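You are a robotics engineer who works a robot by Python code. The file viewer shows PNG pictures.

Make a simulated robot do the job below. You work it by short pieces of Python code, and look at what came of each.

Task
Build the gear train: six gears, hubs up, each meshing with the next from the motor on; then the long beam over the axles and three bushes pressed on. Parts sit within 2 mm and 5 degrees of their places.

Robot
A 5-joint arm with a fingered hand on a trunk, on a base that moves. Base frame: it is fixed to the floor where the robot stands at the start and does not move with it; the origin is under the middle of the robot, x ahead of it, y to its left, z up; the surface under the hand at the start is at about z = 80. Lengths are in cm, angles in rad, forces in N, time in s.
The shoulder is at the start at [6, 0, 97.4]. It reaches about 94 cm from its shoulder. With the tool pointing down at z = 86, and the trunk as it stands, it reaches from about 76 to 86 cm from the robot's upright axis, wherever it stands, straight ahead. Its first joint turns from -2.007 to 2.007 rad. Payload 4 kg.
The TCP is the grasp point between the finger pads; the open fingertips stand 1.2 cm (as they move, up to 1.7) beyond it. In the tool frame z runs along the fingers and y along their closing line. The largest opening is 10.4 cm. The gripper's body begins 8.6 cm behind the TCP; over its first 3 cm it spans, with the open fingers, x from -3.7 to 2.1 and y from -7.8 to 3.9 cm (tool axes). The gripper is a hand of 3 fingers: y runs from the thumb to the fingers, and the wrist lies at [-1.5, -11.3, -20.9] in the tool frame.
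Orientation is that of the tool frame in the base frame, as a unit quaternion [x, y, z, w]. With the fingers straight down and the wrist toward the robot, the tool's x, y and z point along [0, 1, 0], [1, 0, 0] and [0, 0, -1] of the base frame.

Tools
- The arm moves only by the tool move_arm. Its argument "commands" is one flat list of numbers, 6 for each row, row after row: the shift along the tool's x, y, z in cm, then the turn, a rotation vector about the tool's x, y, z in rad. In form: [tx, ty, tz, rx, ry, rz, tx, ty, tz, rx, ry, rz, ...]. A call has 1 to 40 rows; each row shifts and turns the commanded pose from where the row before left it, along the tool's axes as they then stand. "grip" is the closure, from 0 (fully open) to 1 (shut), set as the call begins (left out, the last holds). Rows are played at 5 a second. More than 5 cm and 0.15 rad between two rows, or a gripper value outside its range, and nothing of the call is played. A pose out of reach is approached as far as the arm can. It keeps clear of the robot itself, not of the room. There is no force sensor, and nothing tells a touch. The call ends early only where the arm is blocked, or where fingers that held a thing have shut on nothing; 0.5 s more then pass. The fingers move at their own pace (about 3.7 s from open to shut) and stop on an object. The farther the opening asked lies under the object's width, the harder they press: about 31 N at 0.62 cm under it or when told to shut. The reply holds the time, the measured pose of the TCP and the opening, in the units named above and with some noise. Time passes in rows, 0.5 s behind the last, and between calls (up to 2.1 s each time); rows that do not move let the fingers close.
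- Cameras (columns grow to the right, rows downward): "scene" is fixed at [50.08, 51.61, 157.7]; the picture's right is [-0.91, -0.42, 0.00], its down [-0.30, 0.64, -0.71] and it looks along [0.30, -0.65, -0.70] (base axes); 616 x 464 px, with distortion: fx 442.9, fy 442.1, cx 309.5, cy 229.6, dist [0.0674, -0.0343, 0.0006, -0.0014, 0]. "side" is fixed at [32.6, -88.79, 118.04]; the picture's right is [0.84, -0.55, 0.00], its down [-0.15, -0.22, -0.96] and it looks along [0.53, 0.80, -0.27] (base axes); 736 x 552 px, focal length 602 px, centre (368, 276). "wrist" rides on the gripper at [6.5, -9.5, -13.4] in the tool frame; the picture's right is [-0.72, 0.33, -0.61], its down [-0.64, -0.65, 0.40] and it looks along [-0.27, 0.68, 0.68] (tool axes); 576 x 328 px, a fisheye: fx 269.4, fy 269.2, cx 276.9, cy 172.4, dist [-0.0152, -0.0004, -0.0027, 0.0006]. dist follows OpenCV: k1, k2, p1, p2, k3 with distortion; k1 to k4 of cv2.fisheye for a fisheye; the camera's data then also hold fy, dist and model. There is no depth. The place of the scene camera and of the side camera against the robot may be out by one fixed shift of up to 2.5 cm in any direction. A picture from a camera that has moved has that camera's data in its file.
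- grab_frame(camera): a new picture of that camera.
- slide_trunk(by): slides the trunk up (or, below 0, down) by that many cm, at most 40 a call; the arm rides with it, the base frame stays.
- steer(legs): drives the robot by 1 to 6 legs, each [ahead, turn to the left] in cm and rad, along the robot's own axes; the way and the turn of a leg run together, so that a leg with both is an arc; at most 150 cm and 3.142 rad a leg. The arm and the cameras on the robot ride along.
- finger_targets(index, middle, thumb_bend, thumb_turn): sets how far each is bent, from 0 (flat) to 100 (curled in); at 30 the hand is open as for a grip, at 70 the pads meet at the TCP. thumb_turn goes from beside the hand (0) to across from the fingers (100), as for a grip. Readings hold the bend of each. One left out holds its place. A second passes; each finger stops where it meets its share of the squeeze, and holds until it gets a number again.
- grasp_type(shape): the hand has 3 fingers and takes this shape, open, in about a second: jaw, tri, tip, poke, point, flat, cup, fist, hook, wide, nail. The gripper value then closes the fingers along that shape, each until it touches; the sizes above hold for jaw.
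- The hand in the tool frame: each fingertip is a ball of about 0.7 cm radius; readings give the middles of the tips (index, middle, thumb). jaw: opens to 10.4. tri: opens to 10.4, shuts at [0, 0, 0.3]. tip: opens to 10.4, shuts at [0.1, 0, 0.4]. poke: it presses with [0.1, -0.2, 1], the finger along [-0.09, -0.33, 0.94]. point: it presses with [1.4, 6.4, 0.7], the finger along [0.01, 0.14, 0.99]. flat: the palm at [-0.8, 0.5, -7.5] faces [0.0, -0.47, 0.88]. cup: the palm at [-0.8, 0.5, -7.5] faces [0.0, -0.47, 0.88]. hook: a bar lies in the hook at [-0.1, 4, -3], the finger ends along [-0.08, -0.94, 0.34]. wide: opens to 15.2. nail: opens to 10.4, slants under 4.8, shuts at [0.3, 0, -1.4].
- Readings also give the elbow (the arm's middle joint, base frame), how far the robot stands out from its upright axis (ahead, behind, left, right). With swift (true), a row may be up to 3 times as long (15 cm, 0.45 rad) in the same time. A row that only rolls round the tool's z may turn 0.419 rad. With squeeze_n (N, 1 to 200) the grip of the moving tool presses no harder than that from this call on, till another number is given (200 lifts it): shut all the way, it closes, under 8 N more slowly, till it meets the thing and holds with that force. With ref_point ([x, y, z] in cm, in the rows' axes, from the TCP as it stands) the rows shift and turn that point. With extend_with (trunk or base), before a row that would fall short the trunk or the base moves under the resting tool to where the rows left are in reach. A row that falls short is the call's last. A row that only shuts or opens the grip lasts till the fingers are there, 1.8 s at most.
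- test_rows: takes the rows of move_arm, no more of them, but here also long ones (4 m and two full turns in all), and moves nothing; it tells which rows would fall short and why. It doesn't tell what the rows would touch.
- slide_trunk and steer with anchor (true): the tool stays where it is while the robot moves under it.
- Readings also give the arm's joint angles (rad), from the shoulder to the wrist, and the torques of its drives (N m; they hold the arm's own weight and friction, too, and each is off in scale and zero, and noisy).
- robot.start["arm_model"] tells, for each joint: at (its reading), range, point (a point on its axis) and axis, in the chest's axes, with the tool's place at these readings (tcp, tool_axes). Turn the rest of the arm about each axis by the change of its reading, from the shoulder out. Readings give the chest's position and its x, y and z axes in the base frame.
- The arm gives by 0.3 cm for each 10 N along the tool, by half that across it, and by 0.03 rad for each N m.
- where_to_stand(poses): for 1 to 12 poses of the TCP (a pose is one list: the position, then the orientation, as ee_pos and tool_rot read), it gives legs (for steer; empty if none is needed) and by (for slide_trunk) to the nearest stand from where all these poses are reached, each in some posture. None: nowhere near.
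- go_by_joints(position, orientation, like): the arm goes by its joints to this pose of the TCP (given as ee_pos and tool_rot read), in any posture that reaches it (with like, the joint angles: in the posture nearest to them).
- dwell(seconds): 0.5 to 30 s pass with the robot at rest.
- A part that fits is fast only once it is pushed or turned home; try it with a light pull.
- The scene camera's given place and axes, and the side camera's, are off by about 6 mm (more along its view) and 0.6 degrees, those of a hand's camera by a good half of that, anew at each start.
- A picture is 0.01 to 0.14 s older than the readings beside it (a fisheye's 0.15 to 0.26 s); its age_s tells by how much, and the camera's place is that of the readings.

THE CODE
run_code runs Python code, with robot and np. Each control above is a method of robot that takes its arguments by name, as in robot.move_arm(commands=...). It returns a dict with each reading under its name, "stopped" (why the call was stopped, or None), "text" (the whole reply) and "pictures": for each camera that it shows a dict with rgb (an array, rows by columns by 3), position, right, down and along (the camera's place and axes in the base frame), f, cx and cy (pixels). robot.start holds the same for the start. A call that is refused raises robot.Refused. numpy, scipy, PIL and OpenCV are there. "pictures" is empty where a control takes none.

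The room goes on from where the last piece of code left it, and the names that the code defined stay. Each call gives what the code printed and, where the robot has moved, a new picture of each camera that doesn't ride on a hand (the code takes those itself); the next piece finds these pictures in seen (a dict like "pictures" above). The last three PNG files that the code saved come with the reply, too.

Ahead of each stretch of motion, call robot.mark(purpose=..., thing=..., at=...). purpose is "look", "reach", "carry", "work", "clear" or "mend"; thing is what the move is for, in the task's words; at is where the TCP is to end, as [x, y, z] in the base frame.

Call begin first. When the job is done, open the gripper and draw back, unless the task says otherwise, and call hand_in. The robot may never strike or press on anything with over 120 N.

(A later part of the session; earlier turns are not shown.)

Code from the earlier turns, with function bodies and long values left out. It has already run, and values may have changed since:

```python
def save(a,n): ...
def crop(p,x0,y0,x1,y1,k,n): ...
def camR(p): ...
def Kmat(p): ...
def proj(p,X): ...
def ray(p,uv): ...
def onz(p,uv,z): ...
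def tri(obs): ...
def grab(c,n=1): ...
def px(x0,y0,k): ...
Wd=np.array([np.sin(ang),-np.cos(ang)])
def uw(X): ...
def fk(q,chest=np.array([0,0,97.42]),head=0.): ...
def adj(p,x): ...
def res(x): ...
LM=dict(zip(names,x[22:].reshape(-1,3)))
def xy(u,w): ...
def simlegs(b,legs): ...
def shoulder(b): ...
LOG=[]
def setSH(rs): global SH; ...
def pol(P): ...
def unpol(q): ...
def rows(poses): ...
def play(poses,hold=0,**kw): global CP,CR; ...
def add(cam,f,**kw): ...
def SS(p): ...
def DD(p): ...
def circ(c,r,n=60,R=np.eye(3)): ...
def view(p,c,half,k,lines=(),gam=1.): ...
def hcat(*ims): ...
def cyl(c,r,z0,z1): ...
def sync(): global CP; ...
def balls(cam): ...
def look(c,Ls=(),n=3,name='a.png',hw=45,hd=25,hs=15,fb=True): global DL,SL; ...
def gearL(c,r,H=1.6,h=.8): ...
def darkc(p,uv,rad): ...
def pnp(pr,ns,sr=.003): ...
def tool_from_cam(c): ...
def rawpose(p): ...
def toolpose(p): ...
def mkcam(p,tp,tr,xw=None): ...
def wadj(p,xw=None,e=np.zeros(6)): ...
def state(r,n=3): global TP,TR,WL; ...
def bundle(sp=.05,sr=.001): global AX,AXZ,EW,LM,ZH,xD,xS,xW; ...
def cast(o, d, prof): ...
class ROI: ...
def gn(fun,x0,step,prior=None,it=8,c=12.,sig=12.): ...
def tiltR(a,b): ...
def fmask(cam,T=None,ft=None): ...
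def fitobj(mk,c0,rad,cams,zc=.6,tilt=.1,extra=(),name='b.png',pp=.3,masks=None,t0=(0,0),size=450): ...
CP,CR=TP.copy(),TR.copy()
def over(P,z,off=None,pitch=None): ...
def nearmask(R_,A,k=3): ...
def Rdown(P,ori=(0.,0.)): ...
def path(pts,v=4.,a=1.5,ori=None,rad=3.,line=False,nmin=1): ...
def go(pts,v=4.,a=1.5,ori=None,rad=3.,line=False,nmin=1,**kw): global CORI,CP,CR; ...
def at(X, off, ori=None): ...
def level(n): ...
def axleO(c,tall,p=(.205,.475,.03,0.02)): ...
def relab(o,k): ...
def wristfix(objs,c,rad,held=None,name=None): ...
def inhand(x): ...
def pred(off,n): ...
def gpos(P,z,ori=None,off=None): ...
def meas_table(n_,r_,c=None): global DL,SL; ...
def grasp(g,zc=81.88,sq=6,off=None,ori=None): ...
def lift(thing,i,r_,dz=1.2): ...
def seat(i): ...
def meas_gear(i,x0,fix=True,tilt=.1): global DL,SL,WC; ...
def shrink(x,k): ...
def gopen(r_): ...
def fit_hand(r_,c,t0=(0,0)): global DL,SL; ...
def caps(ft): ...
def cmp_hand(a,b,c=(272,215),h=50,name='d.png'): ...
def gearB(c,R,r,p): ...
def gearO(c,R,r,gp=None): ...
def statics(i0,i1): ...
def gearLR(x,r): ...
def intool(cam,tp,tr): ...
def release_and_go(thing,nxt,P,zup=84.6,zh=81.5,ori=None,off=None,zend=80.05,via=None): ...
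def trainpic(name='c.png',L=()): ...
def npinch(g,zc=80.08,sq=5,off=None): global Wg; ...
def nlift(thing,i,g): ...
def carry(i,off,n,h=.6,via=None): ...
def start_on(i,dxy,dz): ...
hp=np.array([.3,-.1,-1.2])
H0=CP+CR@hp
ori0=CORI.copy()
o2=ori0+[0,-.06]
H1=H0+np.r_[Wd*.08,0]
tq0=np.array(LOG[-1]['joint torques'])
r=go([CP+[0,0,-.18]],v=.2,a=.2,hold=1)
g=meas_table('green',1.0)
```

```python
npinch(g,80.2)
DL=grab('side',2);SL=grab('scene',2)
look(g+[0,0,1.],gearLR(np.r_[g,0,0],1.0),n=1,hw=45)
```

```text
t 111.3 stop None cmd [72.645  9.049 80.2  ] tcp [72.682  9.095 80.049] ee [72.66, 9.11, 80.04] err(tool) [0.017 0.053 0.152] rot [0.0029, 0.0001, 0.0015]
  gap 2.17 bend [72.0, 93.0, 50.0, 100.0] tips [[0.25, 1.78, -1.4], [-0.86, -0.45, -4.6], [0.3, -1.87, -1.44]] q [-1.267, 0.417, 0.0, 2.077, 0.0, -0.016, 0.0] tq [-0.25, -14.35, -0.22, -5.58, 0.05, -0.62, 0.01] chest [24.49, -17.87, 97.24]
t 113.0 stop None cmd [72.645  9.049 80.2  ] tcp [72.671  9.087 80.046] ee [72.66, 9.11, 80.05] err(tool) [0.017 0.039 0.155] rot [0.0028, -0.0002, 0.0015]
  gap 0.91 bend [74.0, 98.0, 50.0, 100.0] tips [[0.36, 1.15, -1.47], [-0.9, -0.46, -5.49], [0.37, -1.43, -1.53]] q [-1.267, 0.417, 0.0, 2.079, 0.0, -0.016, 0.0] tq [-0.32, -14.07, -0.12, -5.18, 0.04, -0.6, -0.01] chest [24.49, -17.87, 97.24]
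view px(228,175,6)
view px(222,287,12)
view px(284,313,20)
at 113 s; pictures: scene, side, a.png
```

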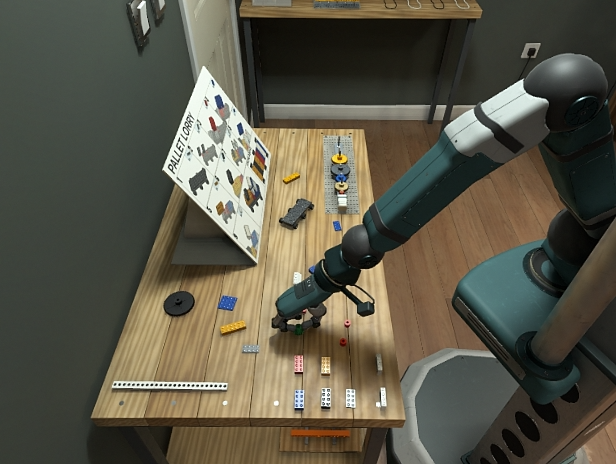

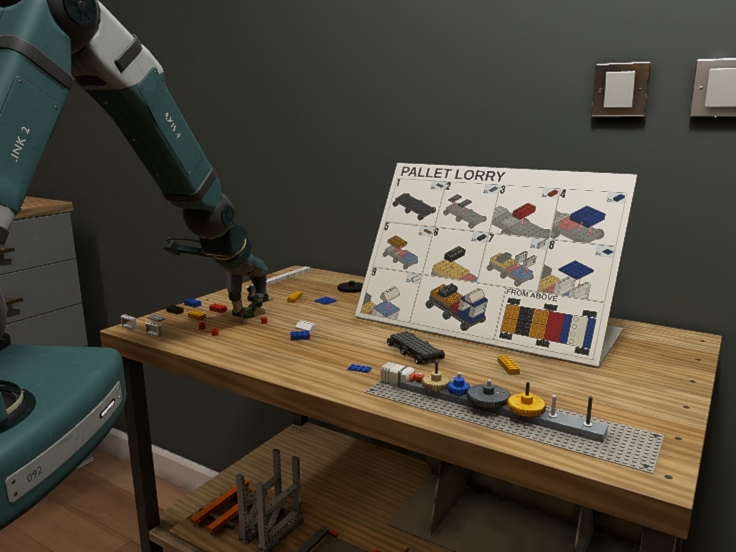

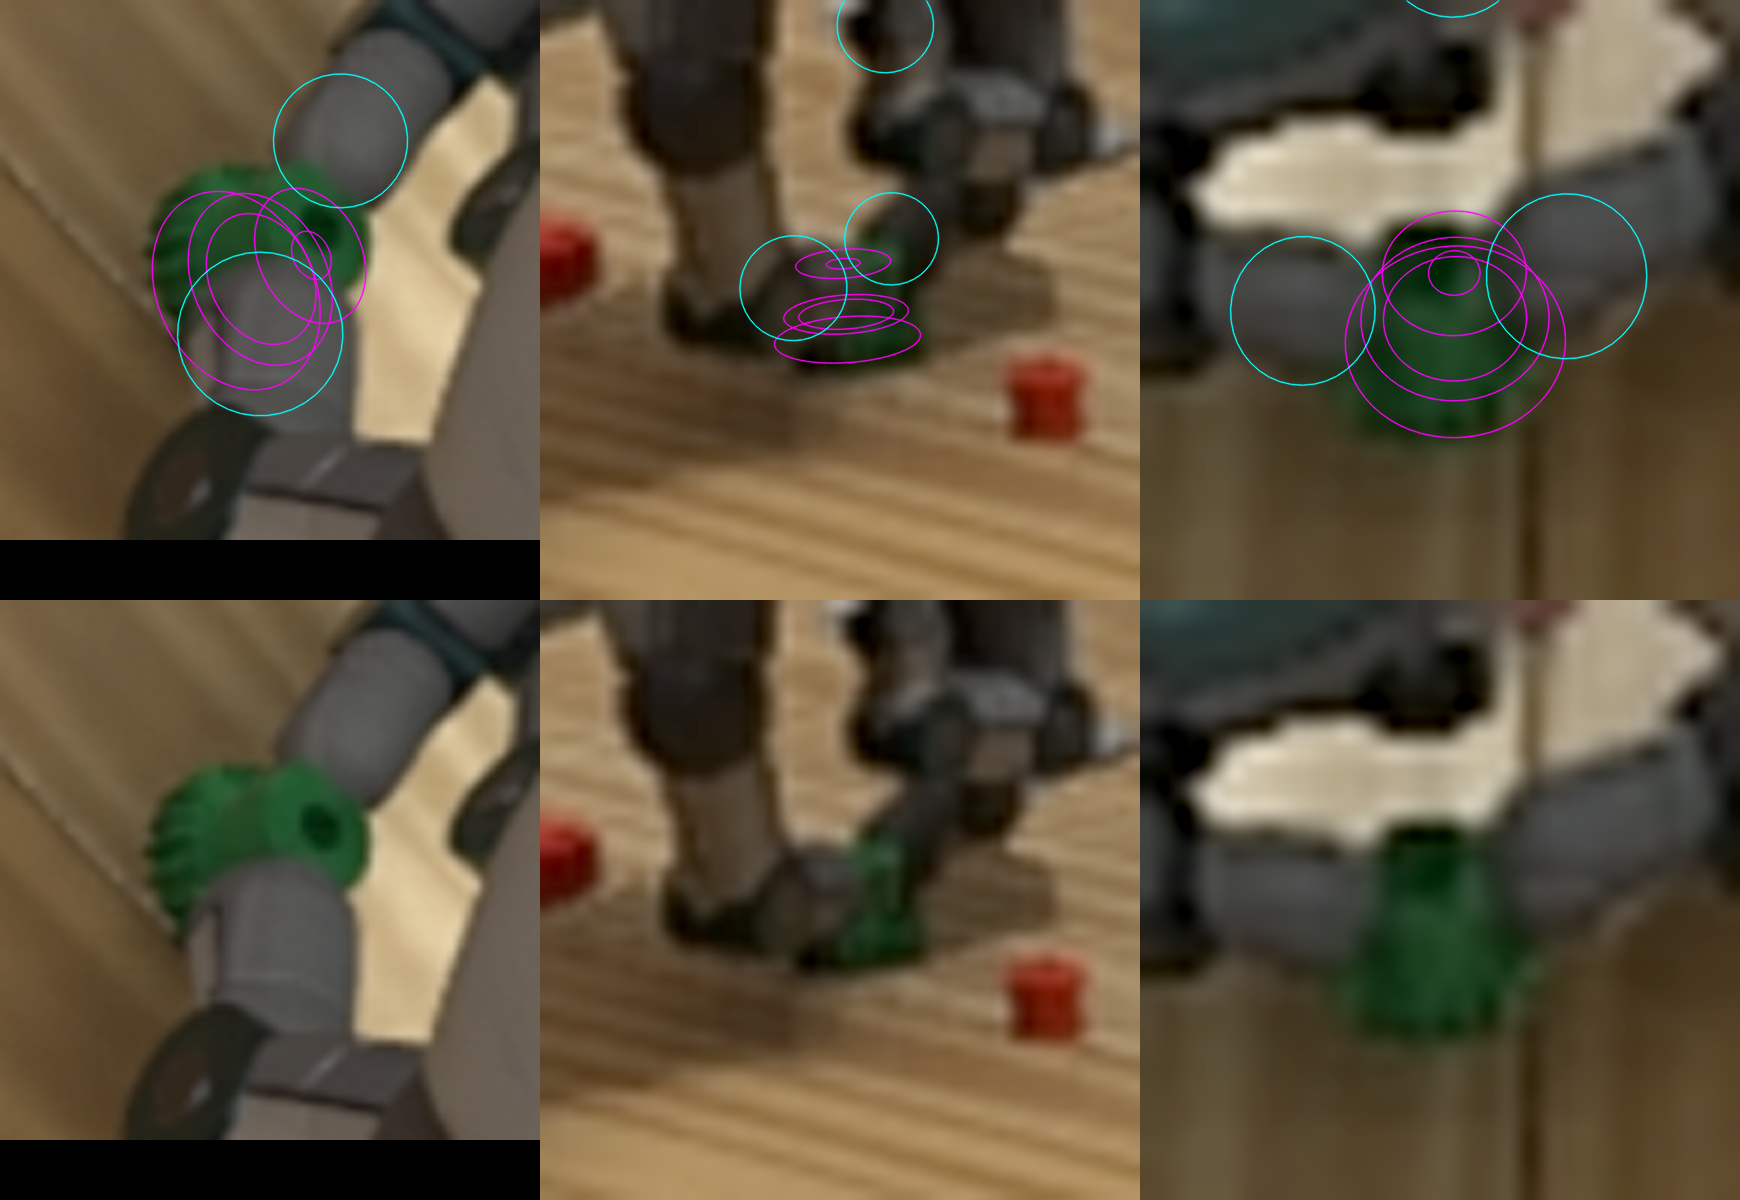

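```python
g2=g+TR@np.array([0,.22,0]); g2[2]=80.02
off,n=nlift('fifth gear (green)',4,g2)
```

```text
fit [72.475  9.273 80.021  0.     0.   ] sd [0.005 0.004 0.002 0.    0.   ] cost 486.4
in tool [ 0.263 -0.061  0.024] [-0.     0.017 -1.   ]
t 114.3 stop None cmd [72.645  9.049 81.7  ] tcp [72.674  9.119 81.686] ee [72.67, 9.15, 81.73] err(tool) [0.042 0.063 0.015] rot [0.0026, 0.0003, 0.0014]
  gap 0.87 bend [74.0, 100.0, 50.0, 100.0] tips [[0.26, 1.01, -1.43], [-0.86, -0.27, -5.69], [0.22, -1.42, -1.56]] q [-1.267, 0.384, 0.0, 2.072, 0.0, 0.023, 0.0] tq [-0.2, -14.28, -0.07, -6.03, 0.04, -0.63, 0.03] chest [24.49, -17.87, 97.24]
view px(222,165,6)
view px(222,165,6)
at 114 s; pictures: scene, side, b.png, d.png
```

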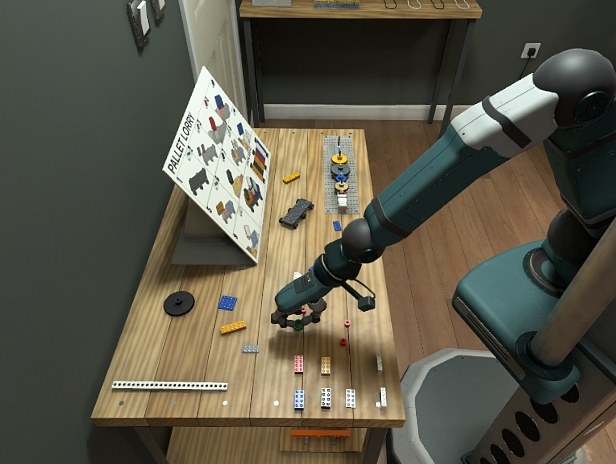

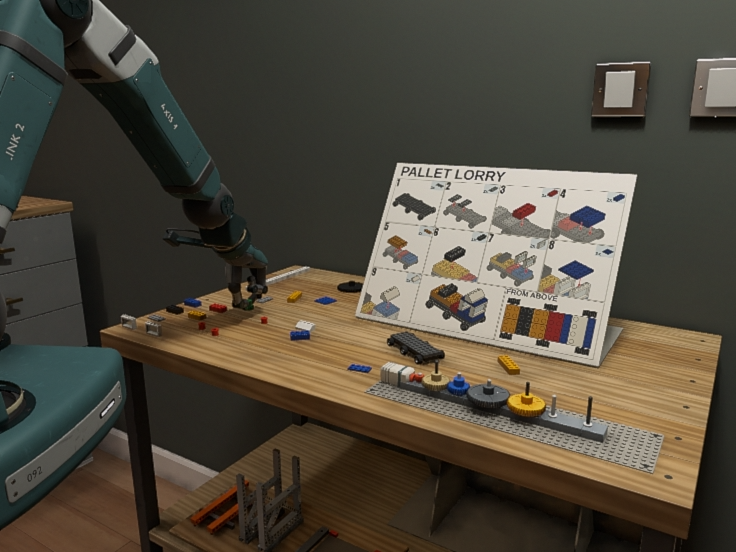

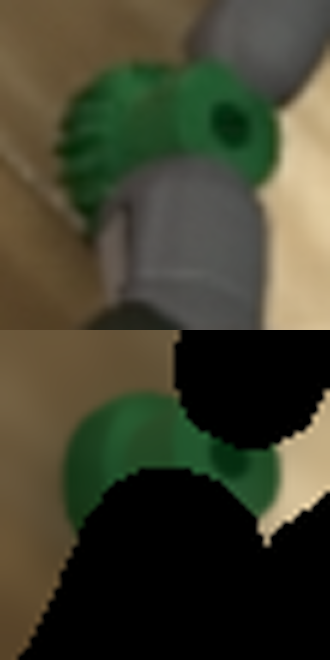

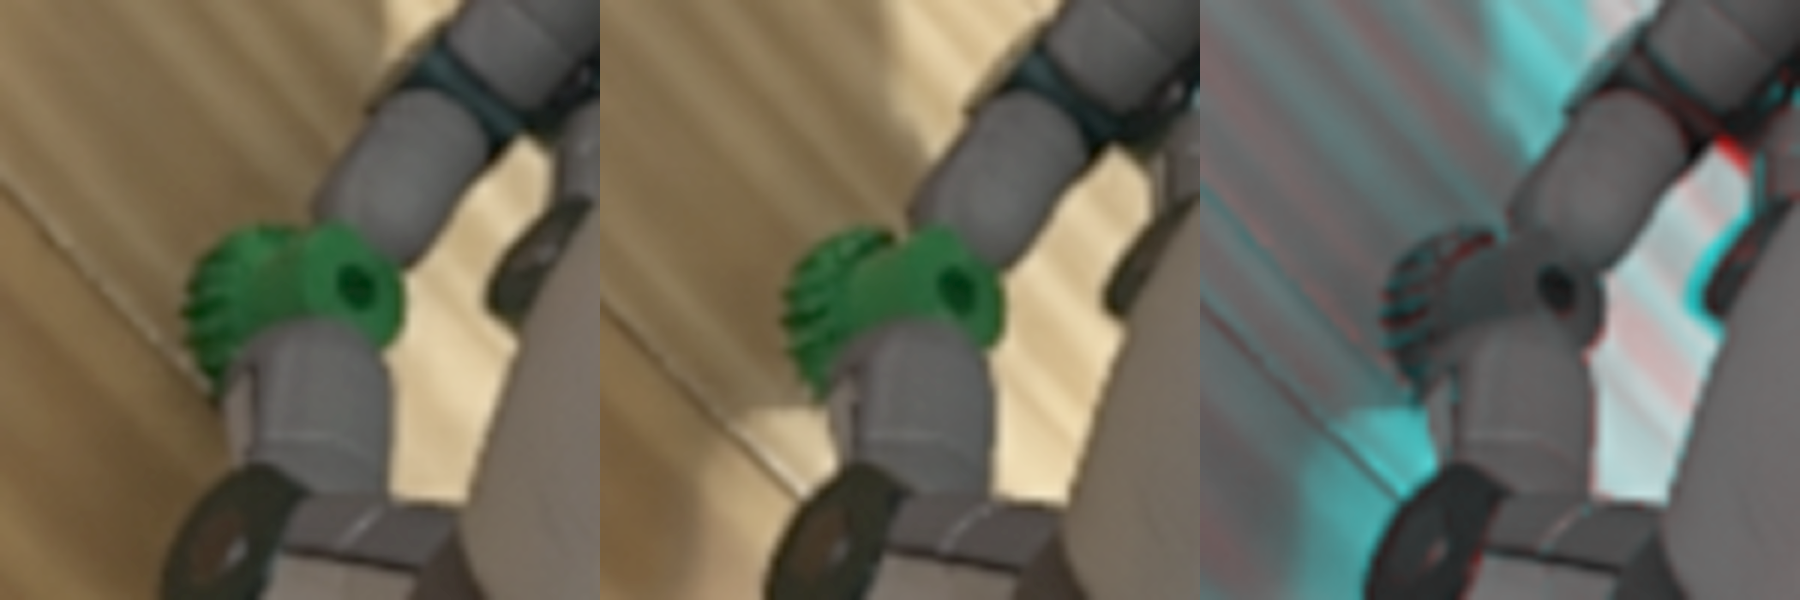

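```python
x=carry(4,off,n)
```

```text
t 119.6 stop None cmd [ 86.849 -47.911  84.625] tcp [ 87.128 -47.917  84.453] ee [87.14, -47.89, 84.46] err(tool) [0.116 0.25  0.177] rot [0.0002, -0.0019, -0.0043]
  gap 0.87 bend [74.0, 100.0, 50.0, 100.0] tips [[0.26, 1.01, -1.43], [-0.86, -0.27, -5.69], [0.22, -1.42, -1.56]] q [-0.232, 0.574, 0.0, 1.651, 0.0, 0.255, -0.003] tq [-0.28, -17.25, -0.09, -7.09, 0.07, -0.67, 0.07] chest [24.49, -17.88, 97.24]
wrist shift [-0.165  0.02  -0.062]
fit [ 86.946 -47.596  84.444  -0.001   0.002] sd [0.003 0.003 0.003 0.001 0.001] cost 5803.2
vs axle top [ 0.087 -0.048  0.544] above seat 2.985596043263783 vs pred [-0.241  0.058  0.017 -0.001  0.002]
view px(241,188,10)
view px(539,369,17)
view px(328,132,27)
view px(241,188,10)
view px(539,369,17)
view px(328,132,27)
differential [ 0.163 -0.085  0.465]
view px(222,165,6)
view px(222,165,6)
at 120 s; pictures: scene, side, b.png, a.png, d.png
```

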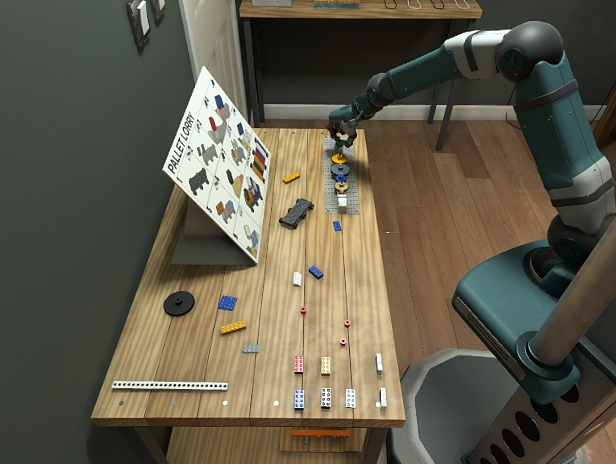

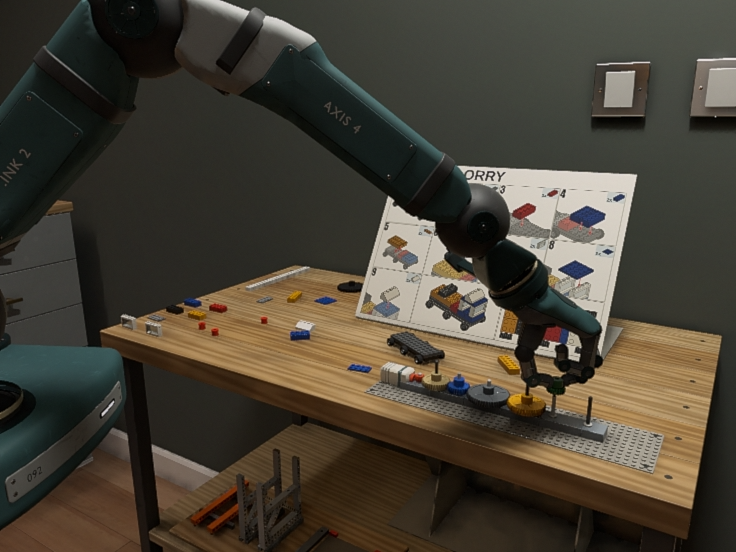

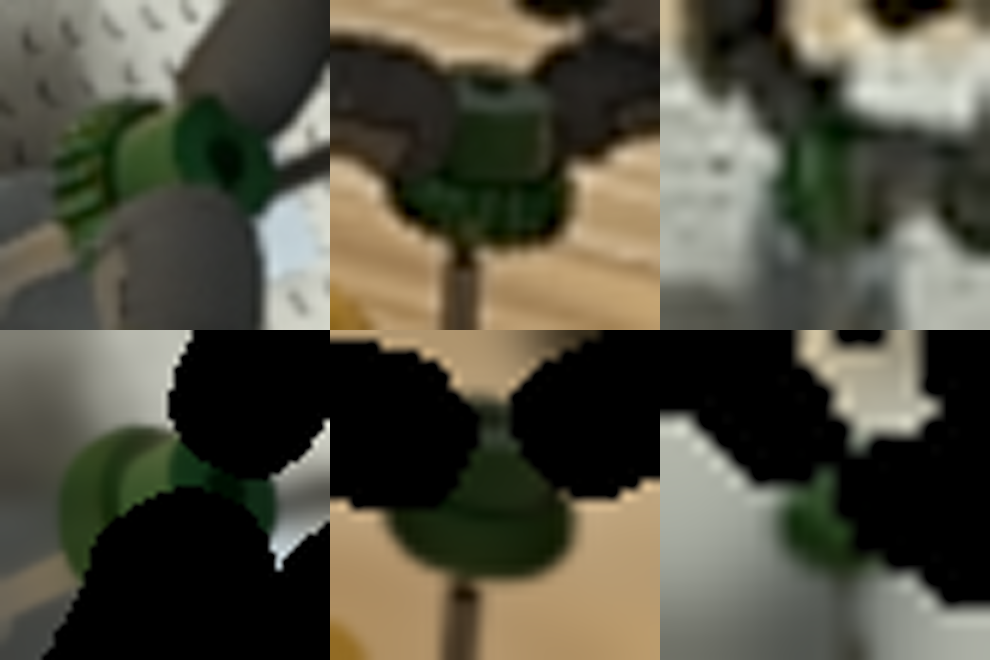

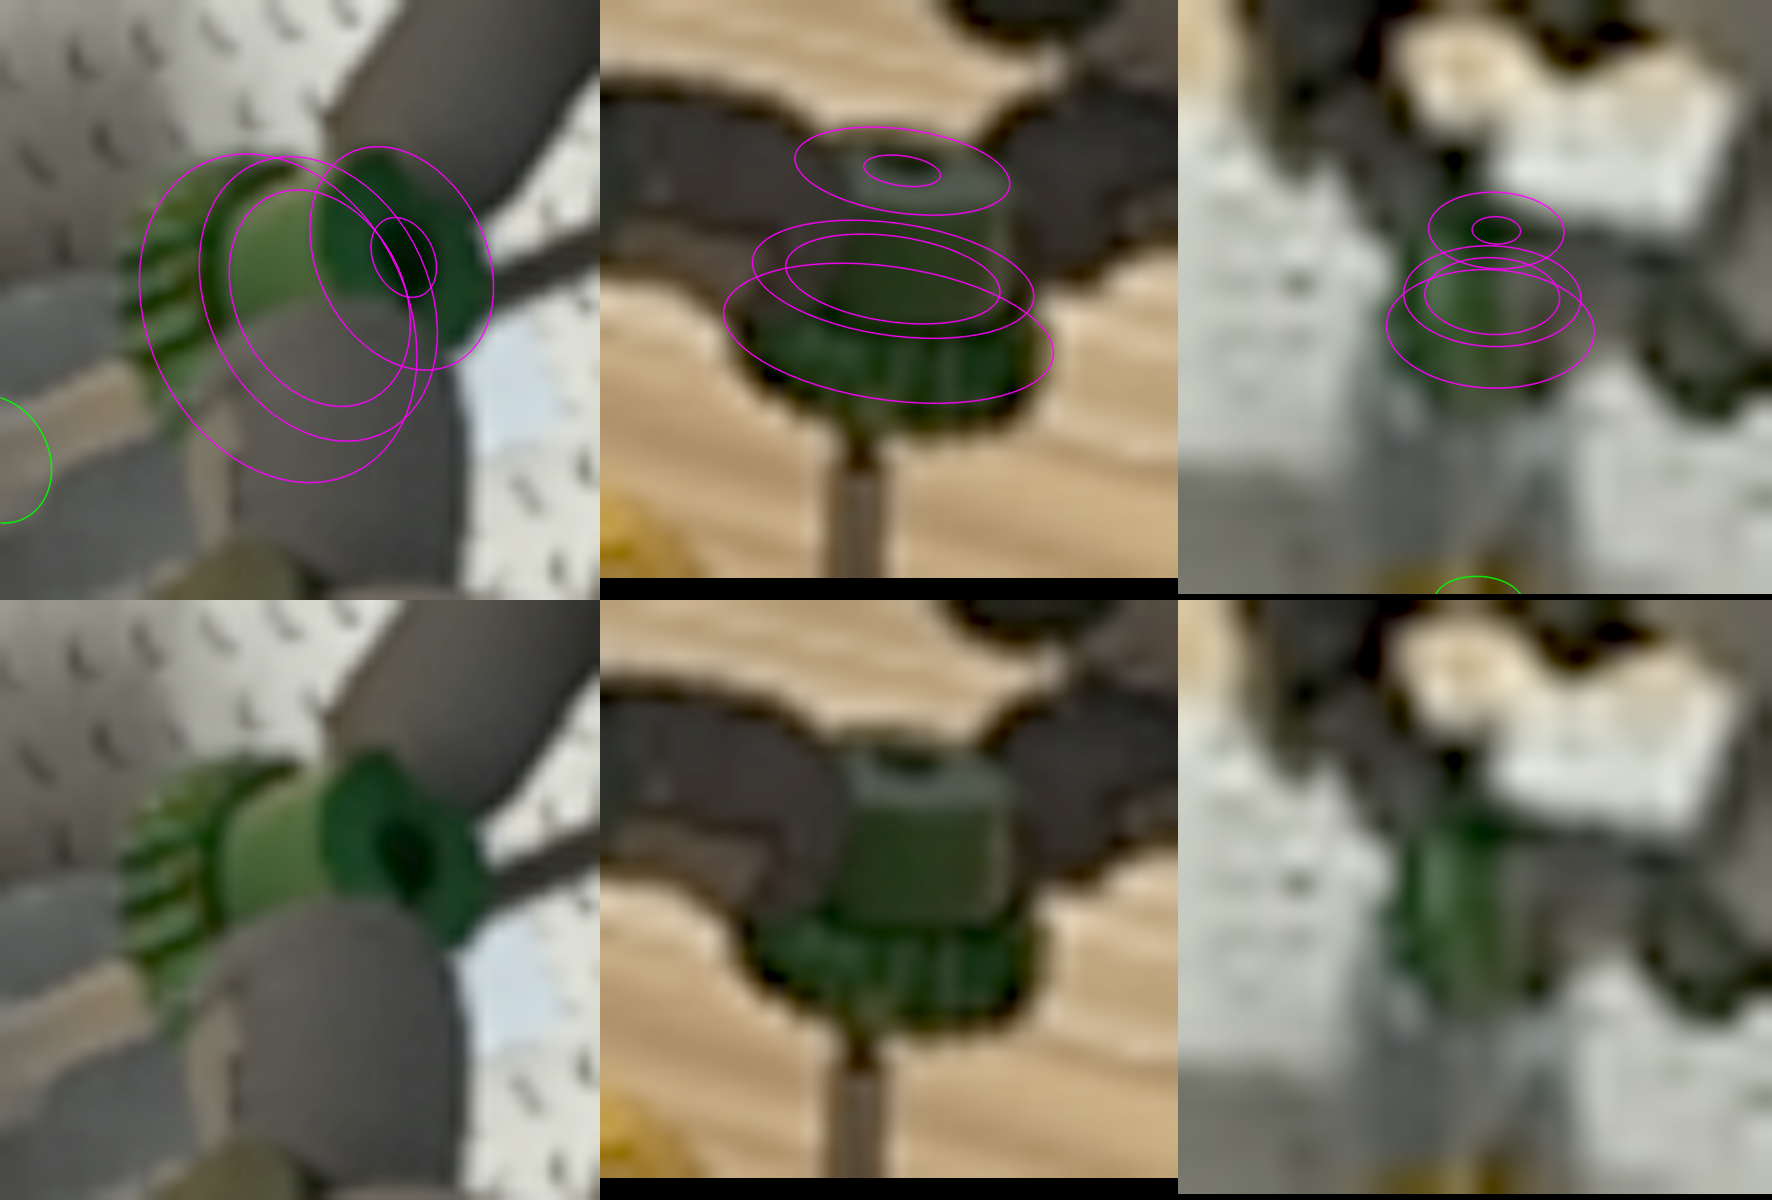

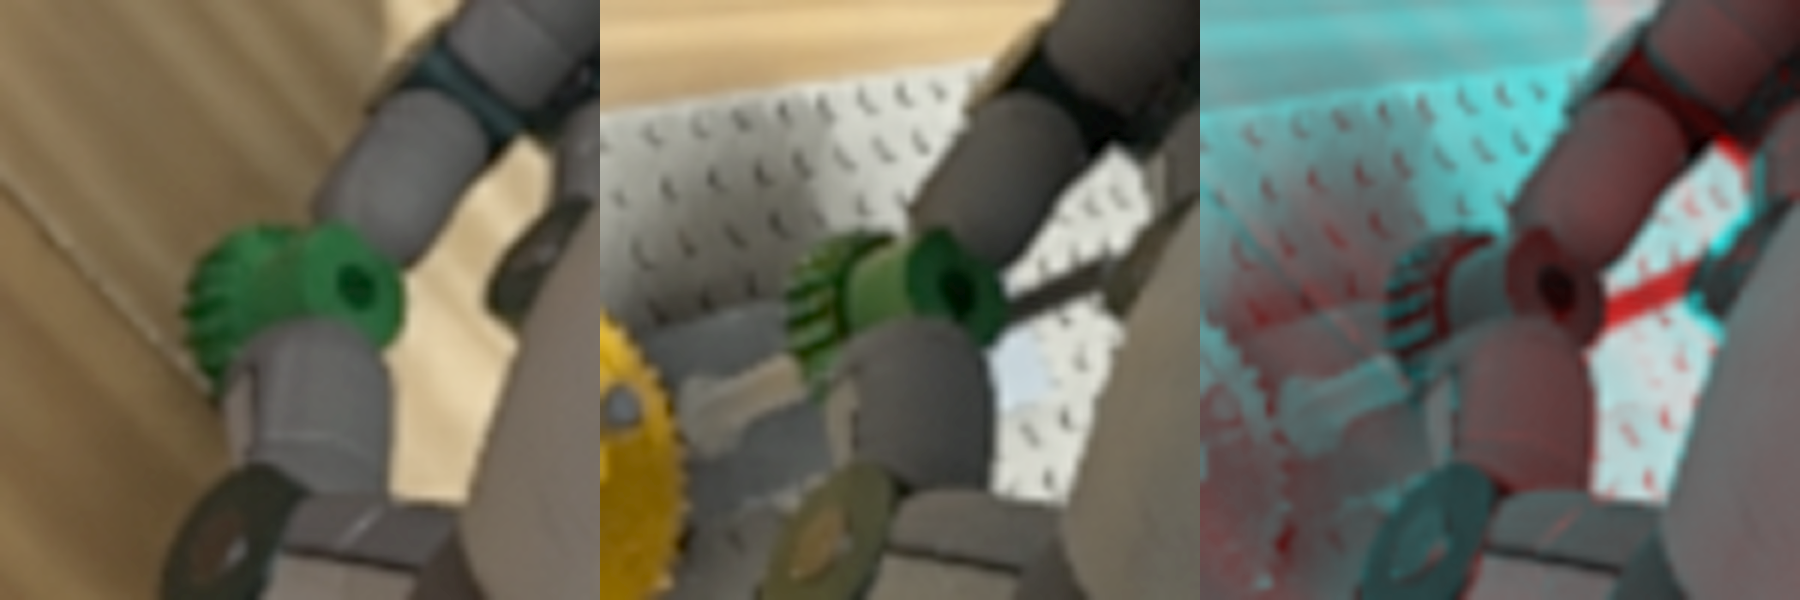

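```python
Ls=[]
for k in (3,5):
    for dz in (0,1,2,3.): Ls.append((circ(AX[k]+[0,0,dz],.22),(255,0,0)))
c=TP+[0,0,2.5]
save(hcat(view(WC,c,100,3,Ls,.65),view(DD(DL),c,50,6,Ls,.6),view(SS(SL),c,25,12,Ls,.6)),'a.png')
for k in (3,5): print(TR.T@(AX[k]+[0,0,3]-TP))
```

```text
view px(195,107,3)
view px(510,322,6)
view px(314,112,12)
[ 2.28  -2.784 -3.402]
[-2.379  2.704 -3.299]
at 120 s; pictures: a.png
```

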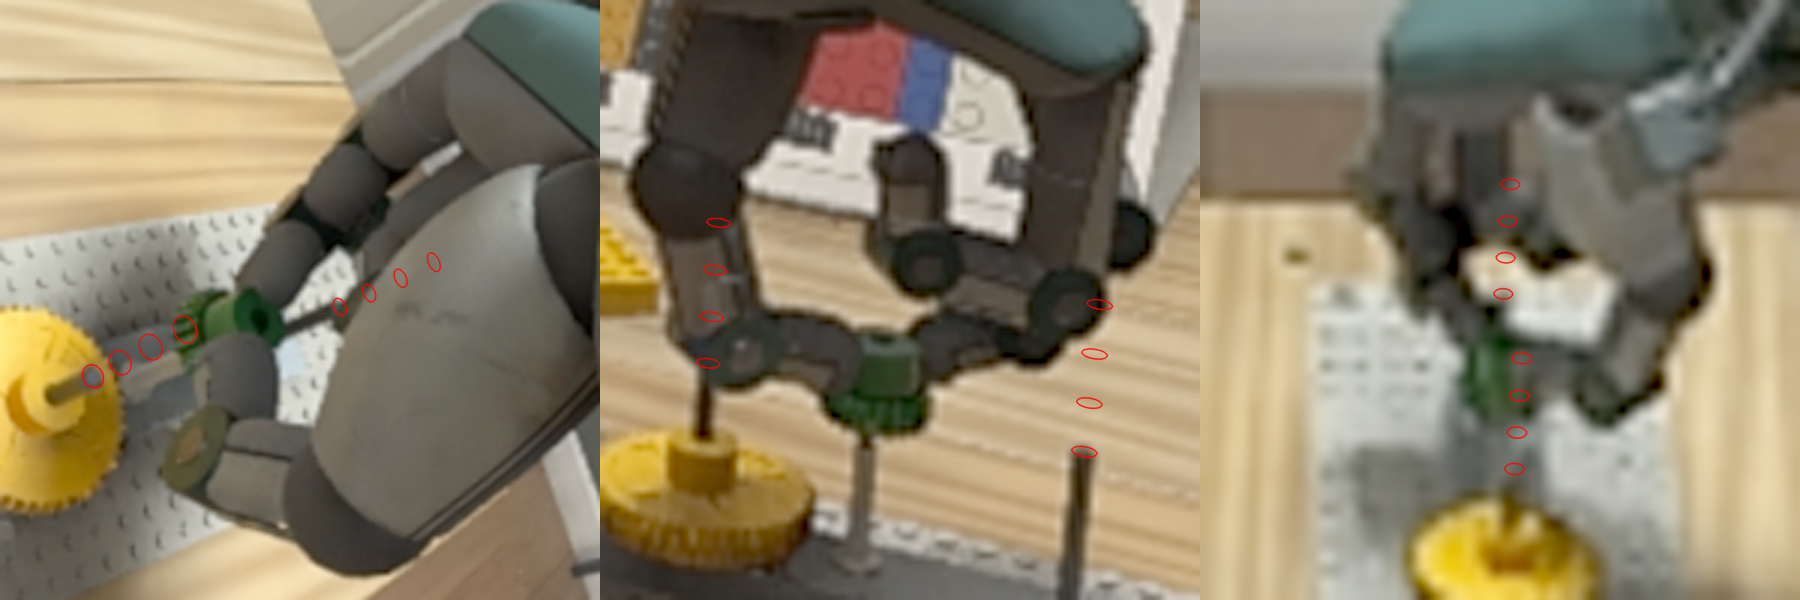

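```python
off,n,ok=start_on(4,[.10,-.055],.53)
print(off,n,ok)
if ok:
    tq0=np.array(LOG[-1]['joint torques'])
    r=go([at(seat(4)+np.r_[.05*Wd,.25],off)],v=.3,a=.2,hold=1); print(np.array(r['joint torques'])-tq0)
x=meas_gear(4,np.r_[seat(4)[:2],TP[2]-.03,0,0],tilt=.001)
```

```text
t 121.1 stop None cmd [ 86.749 -47.856  83.645] tcp [ 86.957 -47.867  83.422] ee [87.01, -47.95, 83.44] err(tool) [0.081 0.188 0.227] rot [0.0028, -0.0023, -0.0035]
  gap 0.88 bend [74.0, 100.0, 50.0, 100.0] tips [[0.28, 1.12, -1.37], [-0.86, -0.27, -5.69], [0.22, -1.42, -1.56]] q [-0.232, 0.585, 0.0, 1.667, 0.0, 0.23, -0.003] tq [0.01, -17.71, -0.06, -6.19, 0.07, -0.56, -0.01] chest [24.48, -17.68, 97.22]
dtq [ 0.29 -0.46  0.03  0.9   0.    0.11 -0.08]
[ 0.325 -0.039  0.195] [-0.     0.017 -1.   ] True
t 123.1 stop None cmd [ 86.77  -47.902  81.904] tcp [ 86.903 -47.838  81.766] ee [86.91, -47.87, 81.76] err(tool) [0.116 0.089 0.14 ] rot [0.0009, -0.0021, -0.004]
  gap 0.85 bend [74.0, 100.0, 50.0, 100.0] tips [[0.26, 1.05, -1.36], [-0.86, -0.27, -5.69], [0.23, -1.39, -1.46]] q [-0.232, 0.613, 0.0, 1.672, 0.0, 0.194, -0.005] tq [-0.53, -17.76, -0.07, -6.15, 0.02, -0.72, 0.04] chest [24.46, -17.68, 97.23]
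[-0.54 -0.05 -0.01  0.04 -0.05 -0.16  0.05]
wrist shift [-0.09  -0.023 -0.022]
fit [ 86.83  -47.528  81.761   0.      0.   ] sd [0.008 0.007 0.009 0.001 0.001] cost 3274.4
vs axle top [-0.029  0.02  -2.139] above seat 0.3020622302902609 vs pred [-0.029  0.02   0.025  0.     0.   ]
view px(240,188,10)
view px(536,390,17)
view px(328,140,27)
view px(240,188,10)
view px(536,390,17)
view px(328,140,27)
at 123 s; pictures: scene, side, c.png, b.png, a.png
```

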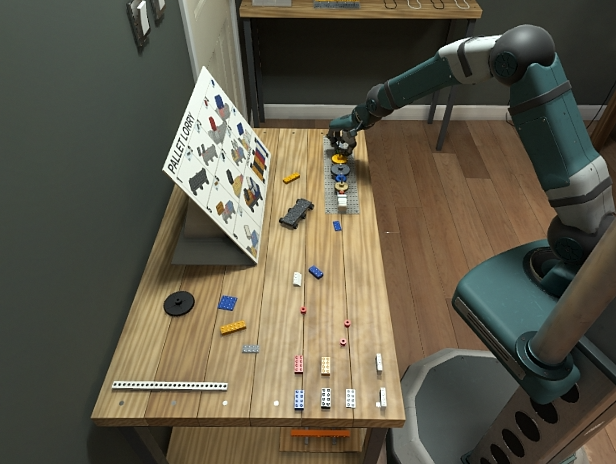

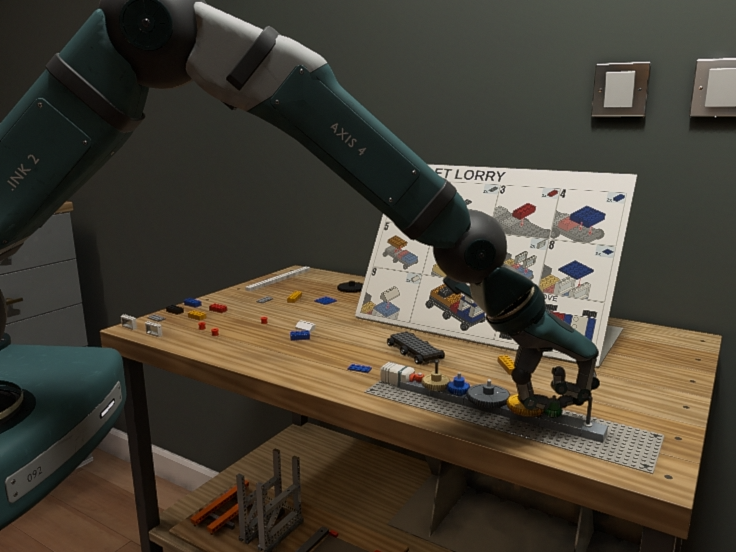

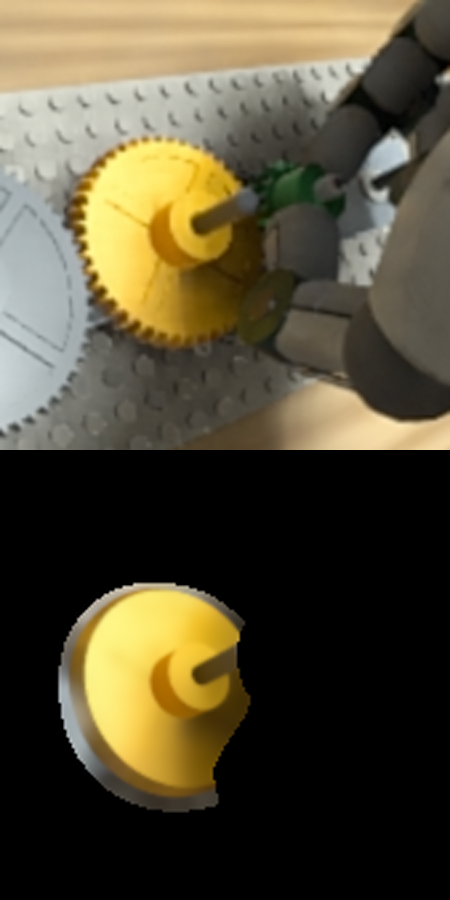

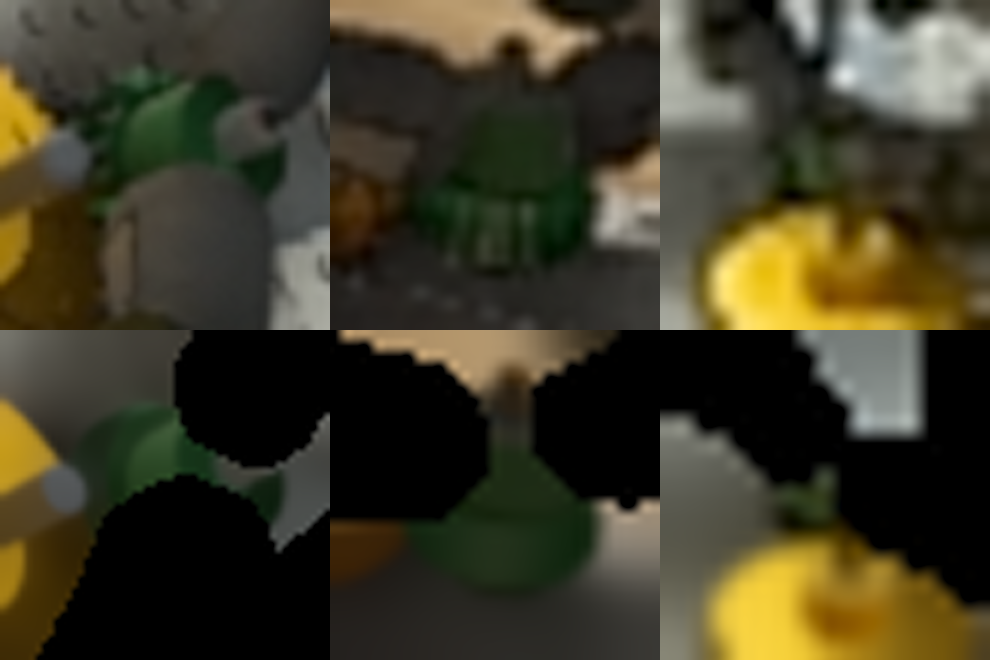

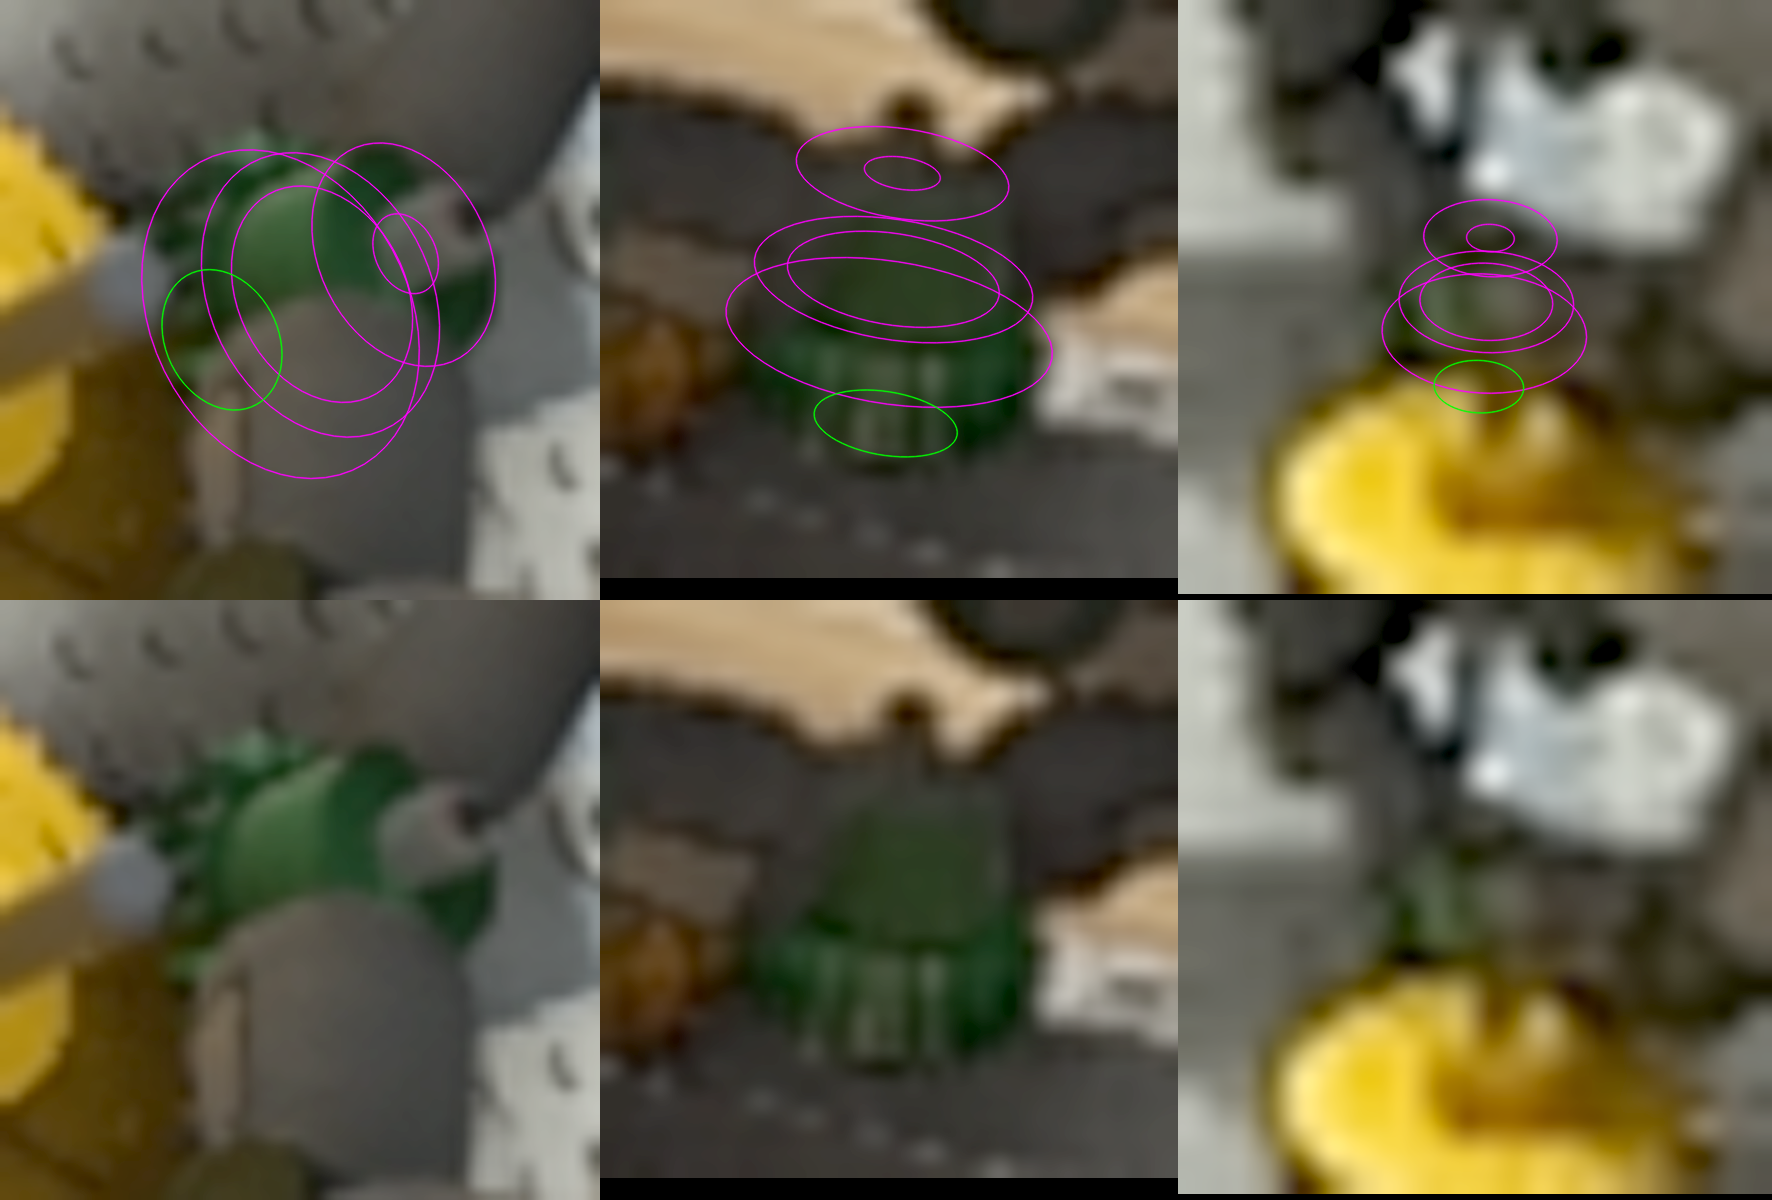

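```python
tq0=np.array(LOG[-1]['joint torques'])
r=go([CP+[0.02,-0.02,-.25]],v=.2,a=.2,hold=1)
print(np.array(r['joint torques'])-tq0)
x=meas_gear(4,np.r_[seat(4)[:2],TP[2]-.0,0,0],tilt=.001)
print(uw(LM['black']),LM['black'],uw(CP))
```

```text
t 124.1 stop None cmd [ 86.79  -47.922  81.654] tcp [ 86.933 -47.908  81.552] ee [86.95, -47.96, 81.55] err(tool) [0.075 0.121 0.105] rot [0.0002, -0.0015, -0.0031]
  gap 0.86 bend [74.0, 100.0, 50.0, 100.0] tips [[0.26, 1.05, -1.36], [-0.86, -0.27, -5.69], [0.23, -1.39, -1.46]] q [-0.232, 0.618, 0.0, 1.674, 0.0, 0.187, -0.003] tq [-1.14, -16.99, -0.33, -5.36, 0.08, -0.34, 0.04] chest [24.44, -17.68, 97.23]
[-0.61  0.77 -0.26  0.79  0.06  0.38  0.  ]
wrist shift [-0.087  0.076 -0.082]
fit [ 86.857 -47.507  81.509   0.      0.   ] sd [0.008 0.007 0.009 0.001 0.001] cost 3336.0
vs axle top [-0.002  0.041 -2.391] above seat 0.050720551838452366 vs pred [-0.002  0.041 -0.042  0.     0.   ]
view px(240,188,10)
view px(535,392,17)
view px(328,141,27)
view px(240,188,10)
view px(535,392,17)
view px(328,141,27)
[[43.544 23.075]] [97.4   13.689 81.678] [[ 8.205 74.646]]
at 124 s; pictures: scene, side, c.png, b.png, a.png
```

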